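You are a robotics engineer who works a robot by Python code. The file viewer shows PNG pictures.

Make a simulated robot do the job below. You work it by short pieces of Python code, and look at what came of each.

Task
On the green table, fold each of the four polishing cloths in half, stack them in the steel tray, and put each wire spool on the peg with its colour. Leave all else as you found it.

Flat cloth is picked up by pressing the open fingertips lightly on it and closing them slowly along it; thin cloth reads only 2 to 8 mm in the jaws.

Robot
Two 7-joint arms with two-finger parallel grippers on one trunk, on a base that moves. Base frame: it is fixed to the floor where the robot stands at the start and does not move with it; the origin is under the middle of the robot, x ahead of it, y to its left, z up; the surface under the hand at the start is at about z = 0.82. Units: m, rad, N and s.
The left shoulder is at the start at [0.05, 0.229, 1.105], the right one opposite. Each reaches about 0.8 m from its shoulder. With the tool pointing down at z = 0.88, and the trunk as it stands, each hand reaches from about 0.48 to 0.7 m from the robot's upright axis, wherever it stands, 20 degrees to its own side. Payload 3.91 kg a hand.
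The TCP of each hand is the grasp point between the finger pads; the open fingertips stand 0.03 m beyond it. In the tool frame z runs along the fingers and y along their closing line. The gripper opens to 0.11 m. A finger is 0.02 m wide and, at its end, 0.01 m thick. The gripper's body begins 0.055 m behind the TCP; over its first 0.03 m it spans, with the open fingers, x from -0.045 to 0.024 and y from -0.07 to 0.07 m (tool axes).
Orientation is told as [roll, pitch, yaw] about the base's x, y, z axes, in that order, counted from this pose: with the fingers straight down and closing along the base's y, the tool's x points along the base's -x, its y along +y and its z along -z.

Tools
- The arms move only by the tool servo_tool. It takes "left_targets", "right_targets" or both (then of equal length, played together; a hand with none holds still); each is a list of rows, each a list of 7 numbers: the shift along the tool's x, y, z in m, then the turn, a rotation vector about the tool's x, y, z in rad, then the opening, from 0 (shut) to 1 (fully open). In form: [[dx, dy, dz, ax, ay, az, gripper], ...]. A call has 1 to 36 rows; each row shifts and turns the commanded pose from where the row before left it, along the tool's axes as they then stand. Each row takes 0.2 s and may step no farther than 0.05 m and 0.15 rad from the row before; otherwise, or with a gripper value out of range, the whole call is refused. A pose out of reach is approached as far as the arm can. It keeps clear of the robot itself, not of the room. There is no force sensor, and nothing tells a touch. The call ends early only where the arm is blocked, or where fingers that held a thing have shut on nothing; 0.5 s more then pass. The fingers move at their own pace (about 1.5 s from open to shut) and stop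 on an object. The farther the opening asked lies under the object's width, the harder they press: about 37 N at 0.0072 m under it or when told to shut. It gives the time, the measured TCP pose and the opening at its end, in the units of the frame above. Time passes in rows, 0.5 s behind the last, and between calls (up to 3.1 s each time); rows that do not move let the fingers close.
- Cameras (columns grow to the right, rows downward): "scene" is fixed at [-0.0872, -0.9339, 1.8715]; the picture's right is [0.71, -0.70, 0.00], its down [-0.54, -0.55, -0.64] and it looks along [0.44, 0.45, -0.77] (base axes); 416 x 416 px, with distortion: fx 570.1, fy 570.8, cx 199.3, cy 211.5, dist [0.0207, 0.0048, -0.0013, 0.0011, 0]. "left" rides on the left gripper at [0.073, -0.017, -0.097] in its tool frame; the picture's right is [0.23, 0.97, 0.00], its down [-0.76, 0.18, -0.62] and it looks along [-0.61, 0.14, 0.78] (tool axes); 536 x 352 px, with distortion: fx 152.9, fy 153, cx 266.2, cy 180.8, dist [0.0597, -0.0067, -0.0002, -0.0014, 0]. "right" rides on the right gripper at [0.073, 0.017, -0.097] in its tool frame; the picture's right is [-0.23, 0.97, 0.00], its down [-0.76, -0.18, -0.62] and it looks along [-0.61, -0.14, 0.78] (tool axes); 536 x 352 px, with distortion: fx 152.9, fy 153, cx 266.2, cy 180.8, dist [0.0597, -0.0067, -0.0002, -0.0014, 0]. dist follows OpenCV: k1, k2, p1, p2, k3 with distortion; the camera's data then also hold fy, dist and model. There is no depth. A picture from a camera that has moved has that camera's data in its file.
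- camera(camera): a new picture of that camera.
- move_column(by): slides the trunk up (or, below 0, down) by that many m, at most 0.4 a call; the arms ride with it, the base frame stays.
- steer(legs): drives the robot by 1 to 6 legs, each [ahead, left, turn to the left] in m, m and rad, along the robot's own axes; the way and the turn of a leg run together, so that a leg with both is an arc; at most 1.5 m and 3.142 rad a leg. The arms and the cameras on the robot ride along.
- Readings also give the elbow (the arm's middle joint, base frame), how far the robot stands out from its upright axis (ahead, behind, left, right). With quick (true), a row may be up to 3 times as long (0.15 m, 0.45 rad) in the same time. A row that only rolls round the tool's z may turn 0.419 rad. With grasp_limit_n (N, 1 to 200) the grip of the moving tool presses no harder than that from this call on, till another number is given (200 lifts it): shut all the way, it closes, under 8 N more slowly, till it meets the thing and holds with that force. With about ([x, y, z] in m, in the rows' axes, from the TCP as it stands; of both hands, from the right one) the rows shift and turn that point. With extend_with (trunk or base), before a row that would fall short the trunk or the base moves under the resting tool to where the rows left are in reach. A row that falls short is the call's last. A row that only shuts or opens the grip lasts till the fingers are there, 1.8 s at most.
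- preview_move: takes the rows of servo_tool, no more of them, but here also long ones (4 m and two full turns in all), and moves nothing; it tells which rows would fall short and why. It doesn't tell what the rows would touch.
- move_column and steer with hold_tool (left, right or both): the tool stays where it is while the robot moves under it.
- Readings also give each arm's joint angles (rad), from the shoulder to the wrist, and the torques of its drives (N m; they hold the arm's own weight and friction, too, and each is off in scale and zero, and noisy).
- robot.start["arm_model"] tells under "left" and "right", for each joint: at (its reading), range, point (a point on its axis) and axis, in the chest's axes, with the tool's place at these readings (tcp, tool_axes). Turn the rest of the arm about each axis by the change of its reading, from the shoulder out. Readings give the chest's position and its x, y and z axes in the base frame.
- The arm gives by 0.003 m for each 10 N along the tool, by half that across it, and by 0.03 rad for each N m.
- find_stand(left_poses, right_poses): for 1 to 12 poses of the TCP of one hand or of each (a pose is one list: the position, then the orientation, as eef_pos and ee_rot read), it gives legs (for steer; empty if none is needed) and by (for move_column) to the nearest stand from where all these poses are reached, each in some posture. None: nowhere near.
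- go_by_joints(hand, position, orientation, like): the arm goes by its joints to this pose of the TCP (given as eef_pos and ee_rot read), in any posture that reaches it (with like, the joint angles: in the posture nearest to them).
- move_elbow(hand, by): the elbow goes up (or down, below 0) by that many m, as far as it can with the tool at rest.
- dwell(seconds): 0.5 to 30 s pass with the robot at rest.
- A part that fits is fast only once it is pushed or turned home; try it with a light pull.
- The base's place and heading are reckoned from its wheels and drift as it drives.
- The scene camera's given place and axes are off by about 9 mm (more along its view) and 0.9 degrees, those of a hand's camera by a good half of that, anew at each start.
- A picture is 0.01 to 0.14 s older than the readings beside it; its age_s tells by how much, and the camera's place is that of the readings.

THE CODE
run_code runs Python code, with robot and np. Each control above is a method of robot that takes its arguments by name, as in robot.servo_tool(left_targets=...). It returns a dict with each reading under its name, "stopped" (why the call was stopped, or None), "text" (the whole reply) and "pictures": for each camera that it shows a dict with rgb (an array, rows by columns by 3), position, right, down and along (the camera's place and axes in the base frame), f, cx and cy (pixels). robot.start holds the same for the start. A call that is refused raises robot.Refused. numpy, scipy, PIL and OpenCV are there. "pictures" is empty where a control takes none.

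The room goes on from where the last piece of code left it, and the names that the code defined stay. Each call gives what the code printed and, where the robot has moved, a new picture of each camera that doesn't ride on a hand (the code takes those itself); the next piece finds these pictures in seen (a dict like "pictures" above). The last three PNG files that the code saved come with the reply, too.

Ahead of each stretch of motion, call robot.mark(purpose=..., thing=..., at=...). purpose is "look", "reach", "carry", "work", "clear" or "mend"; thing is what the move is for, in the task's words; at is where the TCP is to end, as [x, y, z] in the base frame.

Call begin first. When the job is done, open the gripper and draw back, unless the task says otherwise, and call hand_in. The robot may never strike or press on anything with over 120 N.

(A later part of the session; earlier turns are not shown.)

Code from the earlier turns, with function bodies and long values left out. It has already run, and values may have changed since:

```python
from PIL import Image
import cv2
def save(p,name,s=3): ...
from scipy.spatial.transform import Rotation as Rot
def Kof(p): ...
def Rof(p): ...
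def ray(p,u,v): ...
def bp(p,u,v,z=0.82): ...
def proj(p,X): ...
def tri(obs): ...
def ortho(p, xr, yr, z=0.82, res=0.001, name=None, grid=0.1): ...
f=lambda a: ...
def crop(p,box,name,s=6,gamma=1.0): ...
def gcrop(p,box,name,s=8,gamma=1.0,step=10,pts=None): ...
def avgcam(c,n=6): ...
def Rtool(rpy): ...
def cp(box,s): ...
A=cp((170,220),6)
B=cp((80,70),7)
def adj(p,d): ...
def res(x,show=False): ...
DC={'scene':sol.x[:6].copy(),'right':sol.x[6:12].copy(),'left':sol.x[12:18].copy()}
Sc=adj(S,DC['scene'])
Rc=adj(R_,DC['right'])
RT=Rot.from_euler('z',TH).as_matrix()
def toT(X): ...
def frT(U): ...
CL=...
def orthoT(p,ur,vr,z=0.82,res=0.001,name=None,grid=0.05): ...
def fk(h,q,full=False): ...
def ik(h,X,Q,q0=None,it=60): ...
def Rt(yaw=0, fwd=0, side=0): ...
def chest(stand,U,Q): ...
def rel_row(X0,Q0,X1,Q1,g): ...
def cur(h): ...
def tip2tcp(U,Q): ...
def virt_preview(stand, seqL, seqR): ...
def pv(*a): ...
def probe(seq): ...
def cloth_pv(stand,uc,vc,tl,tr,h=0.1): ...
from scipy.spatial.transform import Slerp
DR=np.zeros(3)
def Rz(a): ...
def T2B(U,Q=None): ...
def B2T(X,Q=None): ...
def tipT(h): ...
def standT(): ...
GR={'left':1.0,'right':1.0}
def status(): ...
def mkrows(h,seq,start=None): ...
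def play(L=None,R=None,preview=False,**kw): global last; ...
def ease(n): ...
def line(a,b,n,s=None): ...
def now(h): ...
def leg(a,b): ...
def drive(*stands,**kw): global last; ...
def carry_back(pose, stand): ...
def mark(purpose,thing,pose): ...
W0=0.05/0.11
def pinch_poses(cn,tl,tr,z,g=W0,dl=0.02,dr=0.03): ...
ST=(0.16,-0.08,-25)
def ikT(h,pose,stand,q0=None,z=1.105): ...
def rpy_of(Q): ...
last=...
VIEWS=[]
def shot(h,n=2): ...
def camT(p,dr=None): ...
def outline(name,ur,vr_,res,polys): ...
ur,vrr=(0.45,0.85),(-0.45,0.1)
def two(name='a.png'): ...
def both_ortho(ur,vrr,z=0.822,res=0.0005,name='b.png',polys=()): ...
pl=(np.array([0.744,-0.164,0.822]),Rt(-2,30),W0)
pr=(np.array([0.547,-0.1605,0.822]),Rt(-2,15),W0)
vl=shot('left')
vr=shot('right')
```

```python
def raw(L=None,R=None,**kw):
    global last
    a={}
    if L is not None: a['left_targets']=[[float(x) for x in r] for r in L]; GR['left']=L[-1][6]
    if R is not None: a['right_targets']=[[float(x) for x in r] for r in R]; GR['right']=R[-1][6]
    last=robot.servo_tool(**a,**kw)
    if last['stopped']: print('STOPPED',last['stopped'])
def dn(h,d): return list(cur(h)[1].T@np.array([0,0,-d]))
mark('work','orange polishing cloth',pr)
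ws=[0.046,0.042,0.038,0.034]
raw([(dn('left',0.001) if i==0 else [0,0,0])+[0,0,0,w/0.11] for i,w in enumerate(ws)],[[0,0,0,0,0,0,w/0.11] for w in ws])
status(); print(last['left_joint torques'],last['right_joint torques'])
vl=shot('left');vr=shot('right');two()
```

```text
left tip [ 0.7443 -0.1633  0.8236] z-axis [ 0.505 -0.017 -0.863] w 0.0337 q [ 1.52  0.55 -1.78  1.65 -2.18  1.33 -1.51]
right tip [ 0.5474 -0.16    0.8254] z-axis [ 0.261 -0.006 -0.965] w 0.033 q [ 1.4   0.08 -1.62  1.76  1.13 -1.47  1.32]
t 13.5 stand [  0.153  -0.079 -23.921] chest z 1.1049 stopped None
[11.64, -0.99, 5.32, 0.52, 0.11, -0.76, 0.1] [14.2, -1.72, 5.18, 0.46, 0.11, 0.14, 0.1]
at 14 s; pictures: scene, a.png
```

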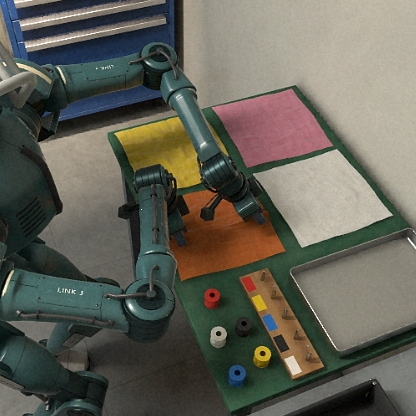

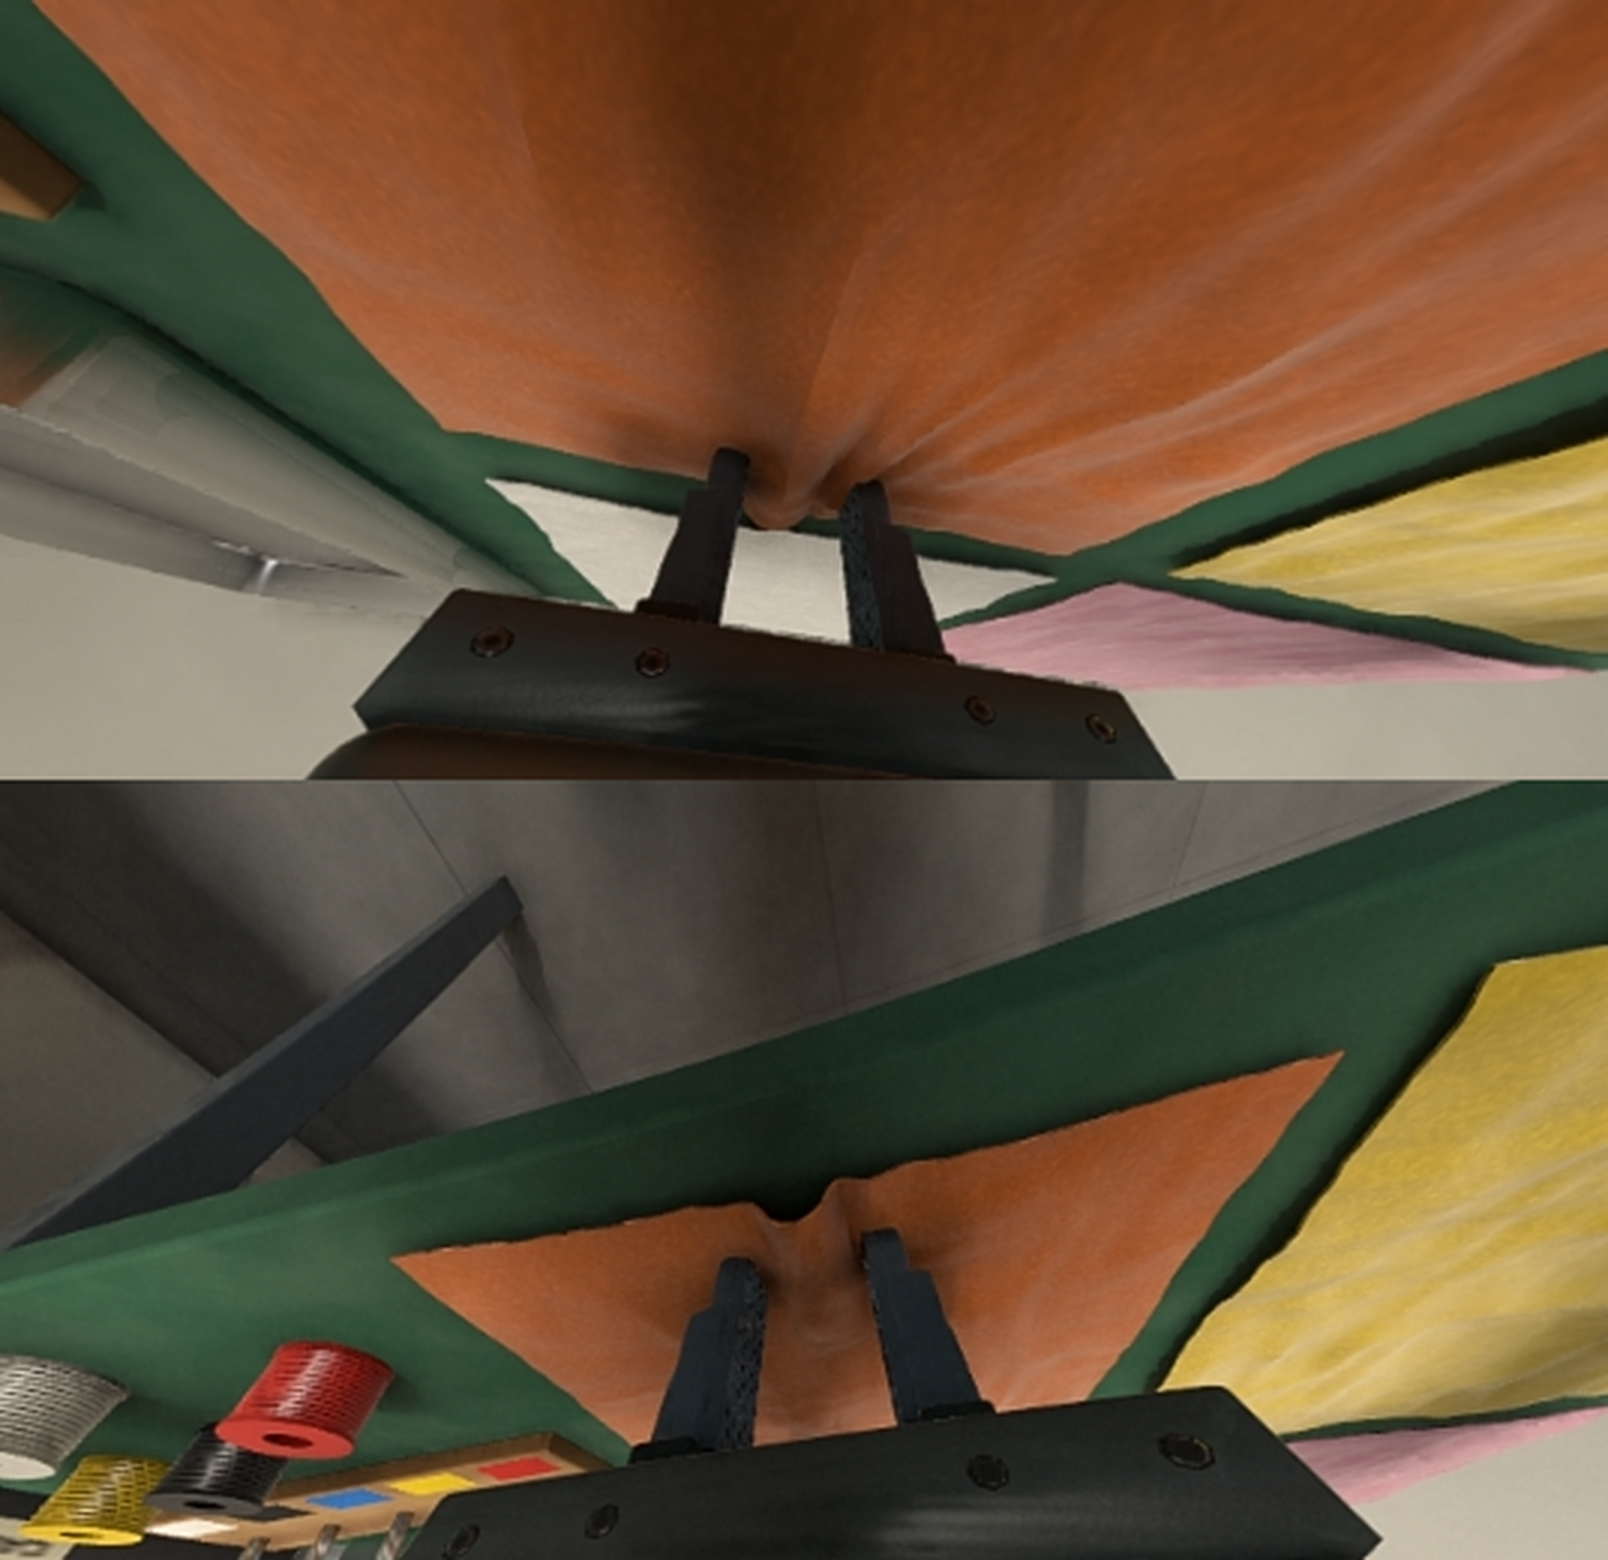

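```python
ws=[0.029,0.024,0.019,0.014,0.0,0.0]
raw([[0,0,0,0,0,0,w/0.11] for w in ws],[[0,0,0,0,0,0,w/0.11] for w in ws])
status(); print(last['left_joint torques'],last['right_joint torques'])
vl=shot('left');vr=shot('right');two()
both_ortho((0.47,0.85),(-0.35,0.03),polys=CL.values())
```

```text
left tip [ 0.7432 -0.1648  0.8243] z-axis [ 0.504 -0.021 -0.863] w 0.0027 q [ 1.52  0.55 -1.78  1.65 -2.18  1.33 -1.52]
right tip [ 0.548  -0.1602  0.8257] z-axis [ 0.259 -0.007 -0.966] w 0.0085 q [ 1.42  0.08 -1.63  1.76  1.15 -1.46  1.32]
t 15.9 stand [  0.153  -0.079 -23.921] chest z 1.1034 stopped None
[11.59, 0.86, 4.39, 0.23, 0.12, 0.06, 0.0] [14.58, -1.2, 5.01, 0.86, -0.12, 0.24, 0.16]
at 16 s; pictures: scene, a.png, b.png
```

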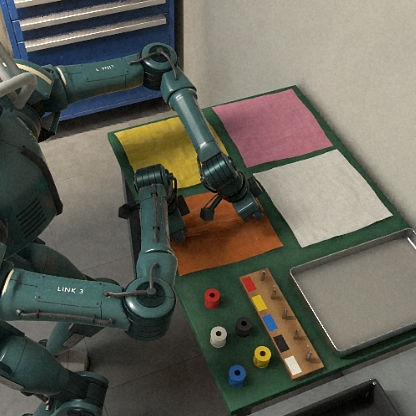

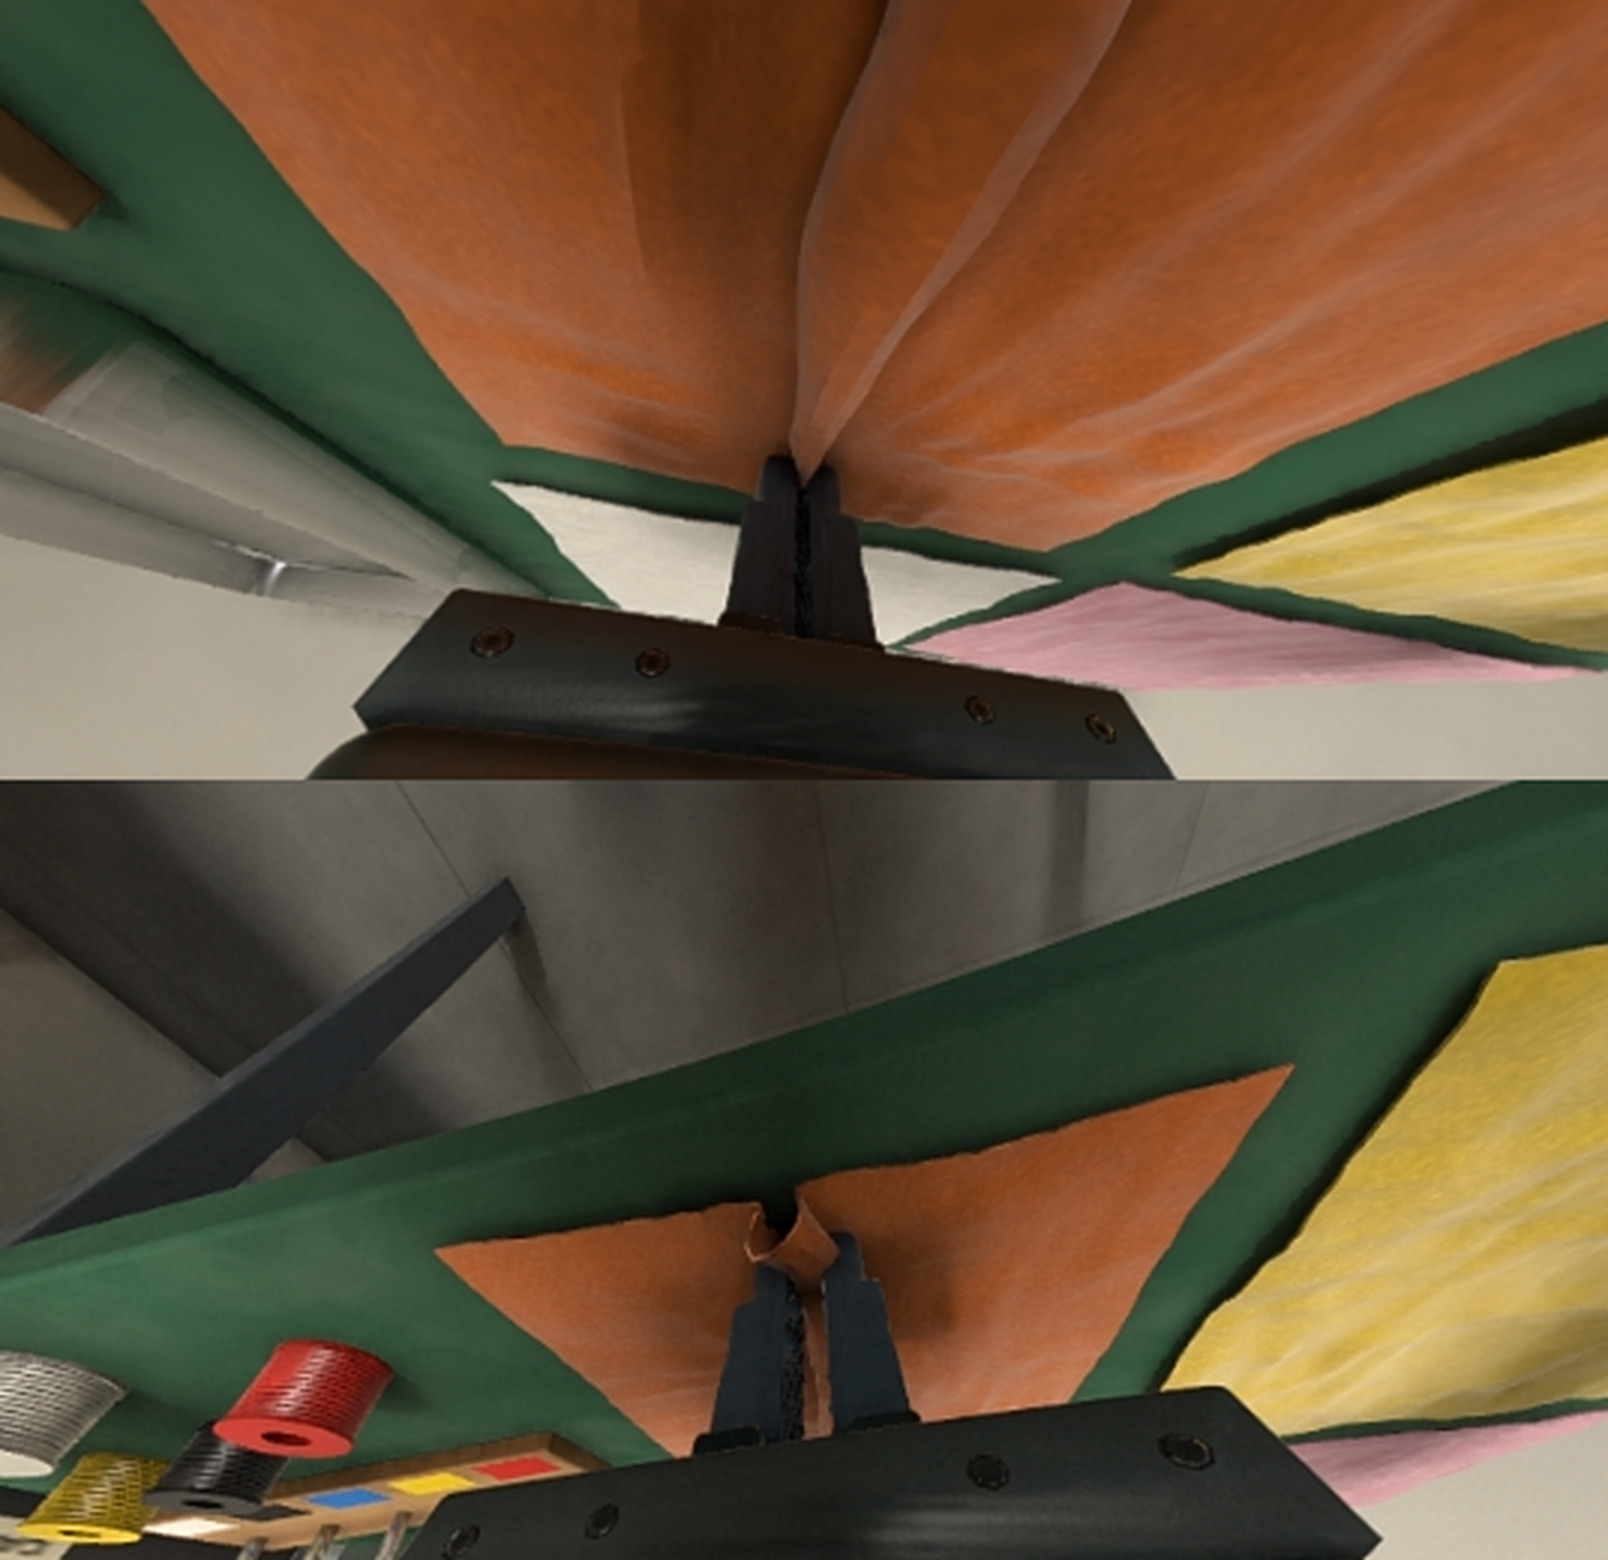

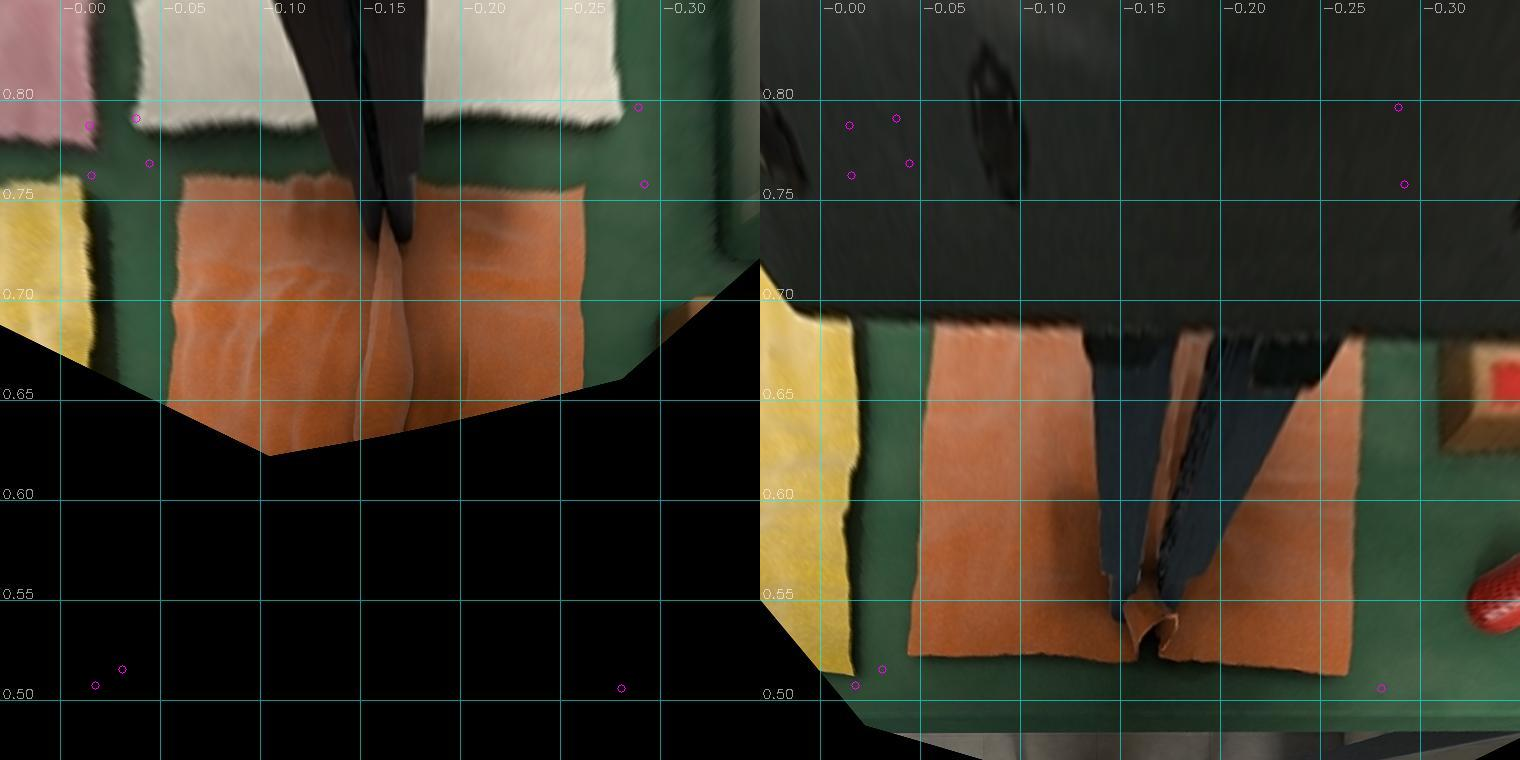

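```python
CMD={}
def setcmd(h,pose): CMD[h]=T2B(tip2tcp(pose[0],pose[1]),pose[1])
def cmdT(h):
    if h not in CMD: return now(h)
    U,Q=B2T(*CMD[h]); return (U+0.03*Q[:,2],Q,GR[h])
def play(L=None,R=None,preview=False,**kw):
    global last
    a={}
    if L is not None: a['left_targets']=mkrows('left',L,CMD.get('left'))
    if R is not None: a['right_targets']=mkrows('right',R,CMD.get('right'))
    if preview: return robot.preview_move(**a)['text']
    last=robot.servo_tool(**a,**kw)
    for h,s in(('left',L),('right',R)):
        if s is not None:
            GR[h]=s[-1][2]; setcmd(h,s[-1]); e=tipT(h)[0]-s[-1][0]
            print(h,'off target (mm)',np.round(e*1000,1),'rot',np.round(Rot.from_matrix(tipT(h)[1]@s[-1][1].T).as_rotvec(),3))
    if last['stopped']: print('STOPPED',last['stopped']); CMD.clear()
    return last
def drive(*stands,**kw):
    global last
    a=standT(); legs=[]
    for b in stands: legs.append(leg(a,b)); a=b
    last=robot.steer(legs=legs,**kw); CMD.clear()
    if last['stopped']: print('STOPPED',last['stopped'])
    return last
setcmd('left',(pl[0]-[0,0,0.001],pl[1])); setcmd('right',pr)
ul=(np.array([0.745,-0.162,0.995]),Rt(0,30),0); ur_=(np.array([0.546,-0.162,0.995]),Rt(0,15),0)
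mark('work','orange polishing cloth',ur_)
play(line(cmdT('left'),ul,12),line(cmdT('right'),ur_,12)); status()
vl=shot('left');vr=shot('right');two()
def sc(box=(130,120,416,400),name='b.png',s=5,n=3,gamma=0.85):
    global vs
    vs=avgcam('scene',n); gcrop(vs,box,name,s,gamma,20)
sc((130,110,330,310),s=6)
```

```text
left off target (mm) [-0.1  1.4  0.4] rot [-0.003 -0.    -0.002]
right off target (mm) [0.8 0.3 0.7] rot [-0.     0.004  0.004]
left tip [ 0.7449 -0.1606  0.9954] z-axis [ 0.5   -0.003 -0.866] w 0.0024 q [ 1.8   0.56 -1.62  1.65 -1.89  1.58 -1.66]
right tip [ 0.5468 -0.1617  0.9957] z-axis [ 0.255  0.001 -0.967] w 0.0085 q [ 1.69  0.07 -1.35  1.74  1.48 -1.7   1.23]
t 18.8 stand [  0.153  -0.079 -23.921] chest z 1.105 stopped None
at 20 s; pictures: scene, a.png, b.png
```

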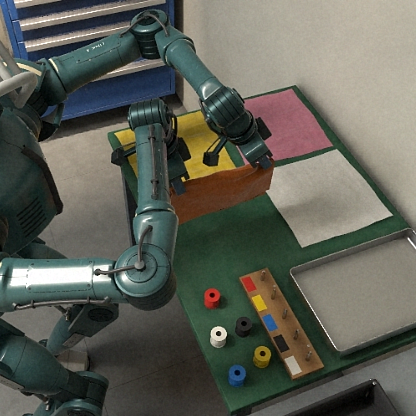

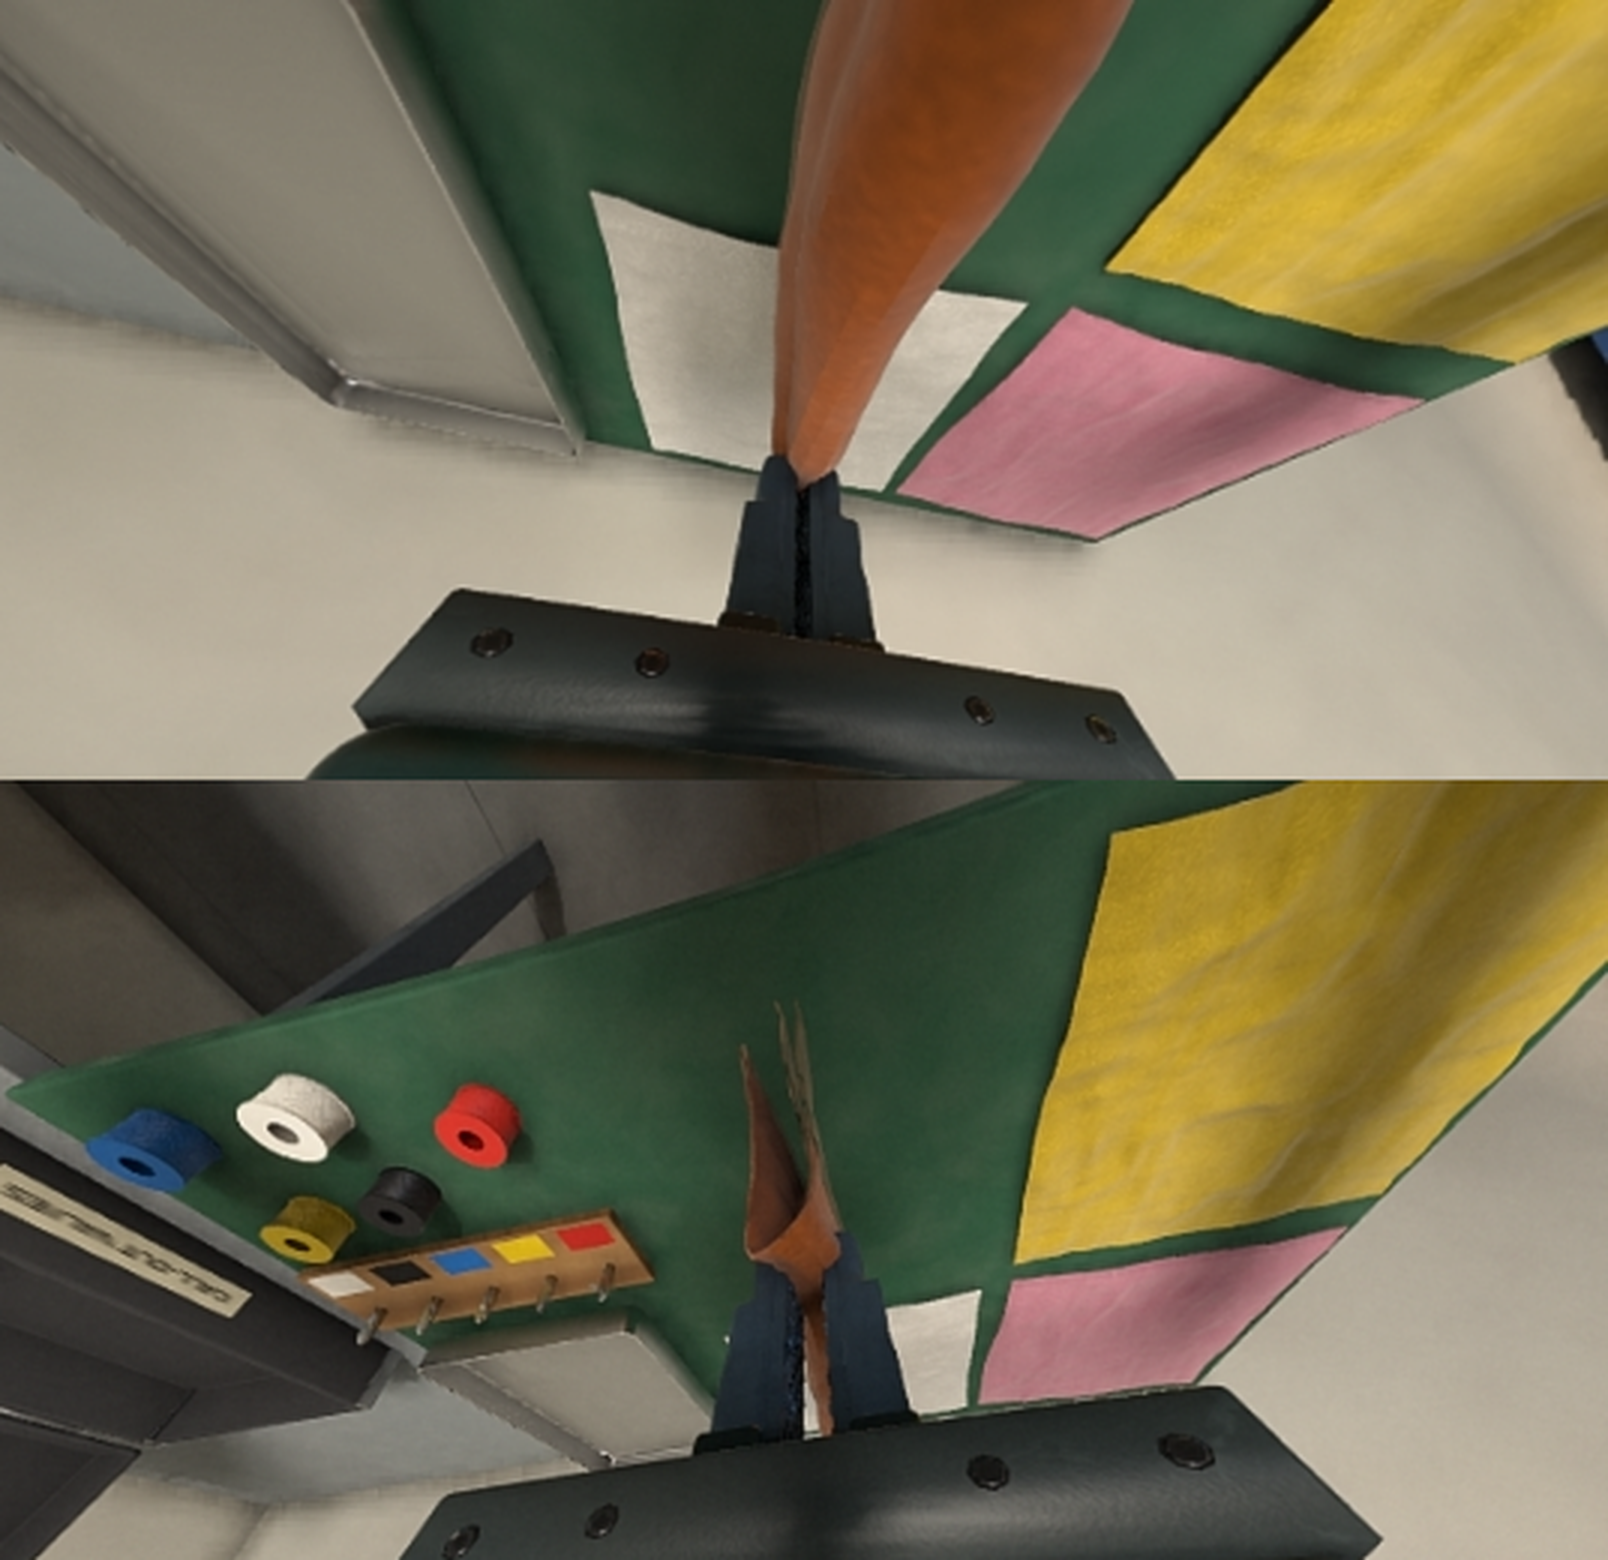

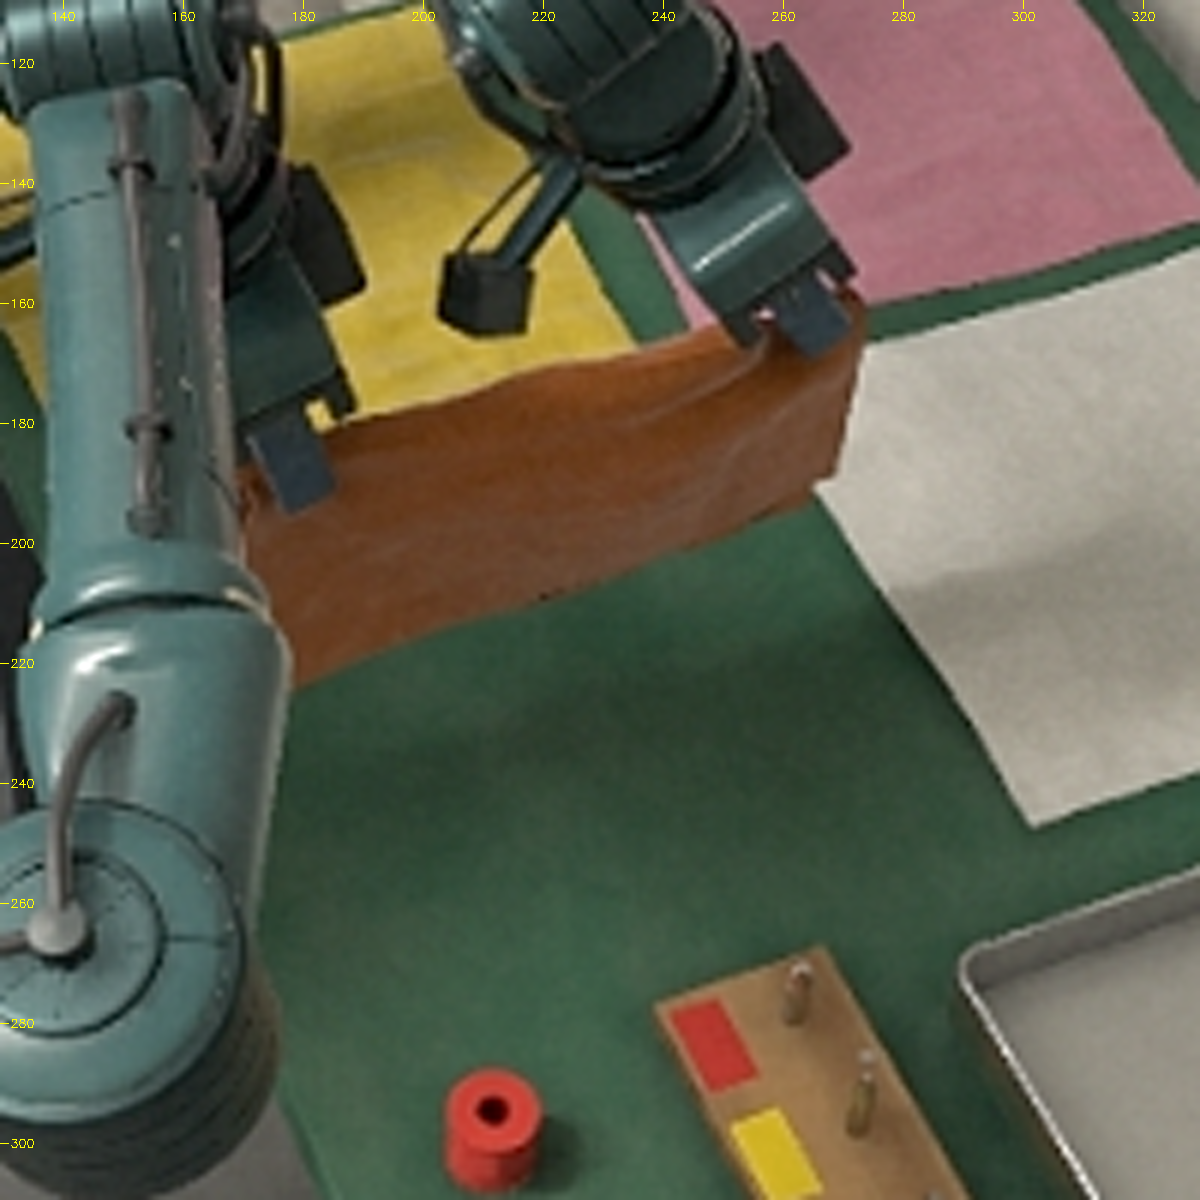

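```python
print('peg tip',toT(tri([(Sc,*A(563,310)),(Rc,*B(1148,985))])[0]),toT(tri([(Sc,*A(843,790)),(Rc,*B(430,918))])[0]))
STT=(0.27,-0.23,-25)
mark('carry','orange polishing cloth',((0.785,-0.41,0.835),Rt(0,15,-20)))
drive(STT); status()
vl=shot('left');vr=shot('right');two()
TRAY=np.array([[0.728,-0.348,0.855],[0.728,-0.551,0.855],[1.04,-0.551,0.855],[1.04,-0.348,0.855]])
both_ortho((0.6,1.1),(-0.62,-0.22),z=0.854,res=0.0005,polys=[TRAY])
```

```text
peg tip [ 0.66769258 -0.34068611  0.86860536] [ 0.66857525 -0.53850125  0.86844994]
left tip [ 0.8619 -0.3263  0.9949] z-axis [ 0.5   -0.013 -0.866] w 0.0027 q [ 1.8   0.56 -1.62  1.65 -1.9   1.58 -1.66]
right tip [ 0.6639 -0.3221  0.9953] z-axis [ 0.255 -0.004 -0.967] w 0.0085 q [ 1.68  0.07 -1.35  1.74  1.47 -1.69  1.23]
t 22.0 stand [  0.27   -0.23  -25.411] chest z 1.105 stopped None
at 23 s; pictures: scene, a.png, b.png
```

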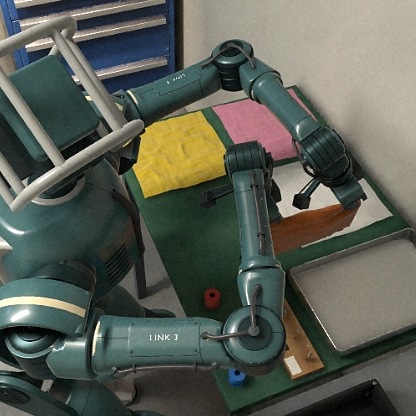

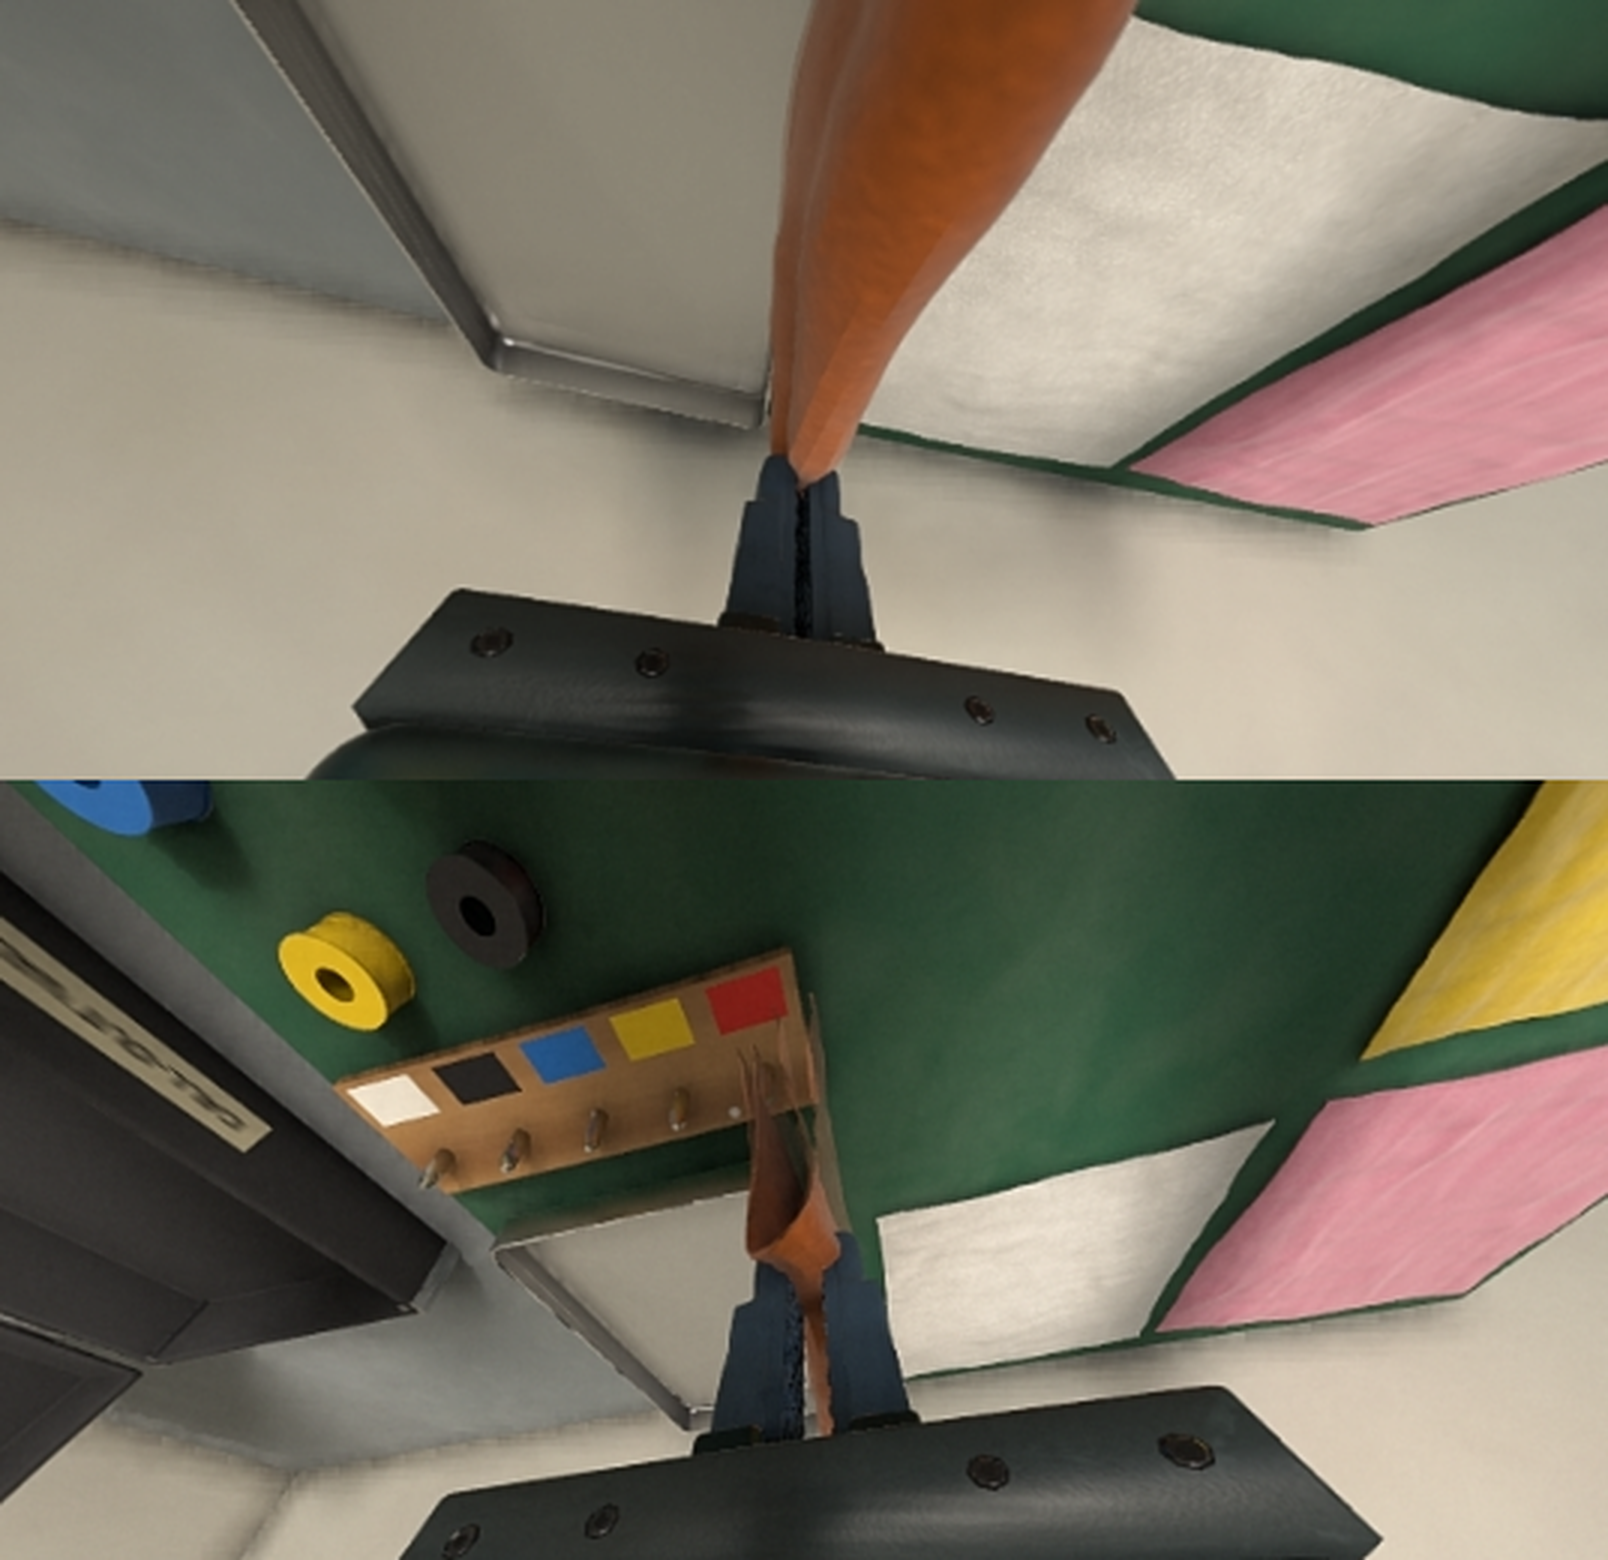

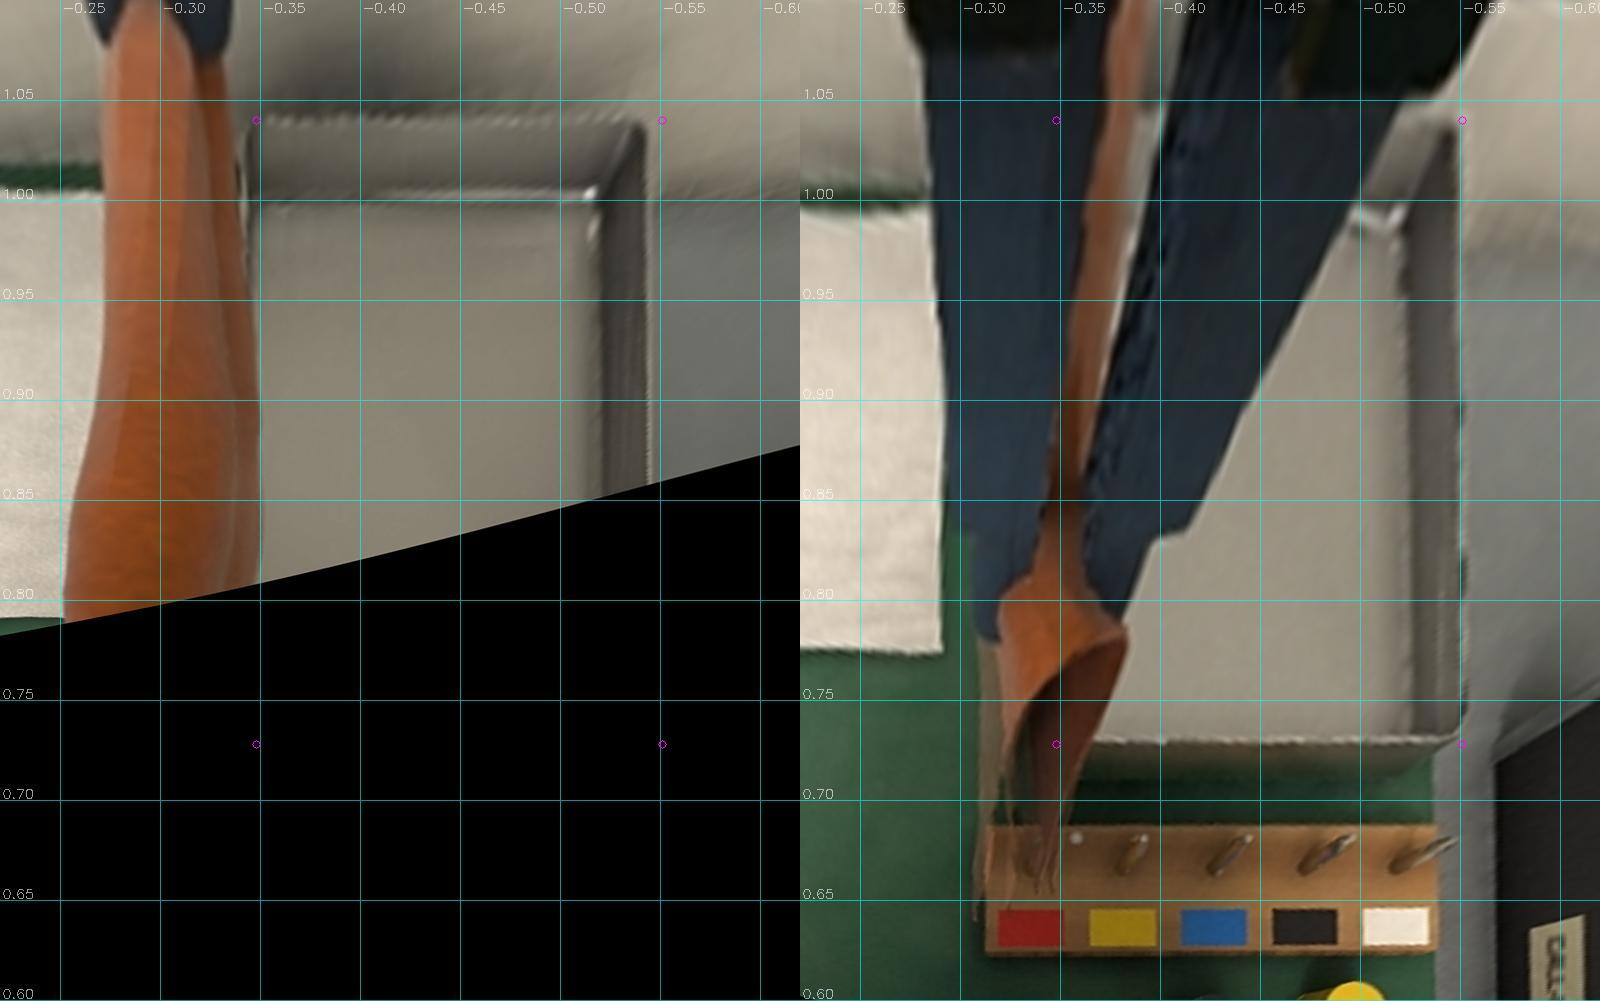

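```python
def tray_pose(h,v,z,side,g=0,du=0):
    return (np.array([0.988+du,v+0.003,z]),Rt(0,30,side),g) if h=='left' else (np.array([0.789+du,v,z]),Rt(0,15,side),g)
def spline(poses,n,s=None):
    from scipy.interpolate import CubicSpline,PchipInterpolator
    P=np.array([p[0] for p in poses]); d=np.r_[0,np.cumsum(np.linalg.norm(np.diff(P,axis=0),axis=1)+1e-4)]; d/=d[-1]
    cs=PchipInterpolator(d,P); sl=Slerp(d,Rot.from_matrix([p[1] for p in poses])); s=ease(n) if s is None else s
    return [(cs(t),sl(min(t,1)).as_matrix(),float(np.interp(t,d,[p[2] for p in poses]))) for t in s]
def laypath(h,z0,v0=-0.512,side=-25):
    return [tray_pose(h,v0+dv,z0+hh,side) for dv,hh in[(0,0.12),(0.012,0.104),(0.04,0.088),(0.068,0.062),(0.09,0.036),(0.106,0.013)]]
paths={h:spline([cmdT(h),tray_pose(h,-0.47,0.985,-20),laypath(h,0.823)[0]],12) for h in('left','right')}
lay={h:spline(laypath(h,0.823),12) for h in('left','right')}
print(play(paths['left']+lay['left'],paths['right']+lay['right'],preview=True))
```

```text
every row is in reach
at 24 s; pictures: scene
```

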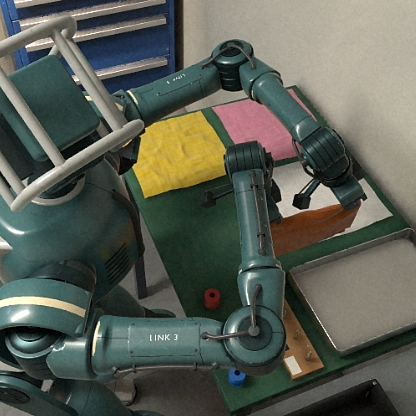

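```python
play(paths['left'],paths['right']); status()
vl=shot('left',1);vr=shot('right',1);two()
sc((236,180,416,380),s=7)
```

```text
left off target (mm) [0.5 0.2 0.3] rot [-0.002  0.001 -0.001]
right off target (mm) [ 0.7 -0.3  0.6] rot [-0.004  0.    -0.003]
left tip [ 0.9885 -0.5088  0.9433] z-axis [ 0.499 -0.368 -0.785] w 0.0024 q [ 1.57  0.   -1.5   0.51 -1.87  0.97 -2.01]
right tip [ 0.7897 -0.5123  0.9436] z-axis [ 0.257 -0.413 -0.874] w 0.0085 q [ 1.68  0.1  -1.63  1.26  1.19 -1.64  0.65]
t 27.1 stand [  0.277  -0.229 -25.01 ] chest z 1.1048 stopped None
at 28 s; pictures: scene, a.png, b.png
```

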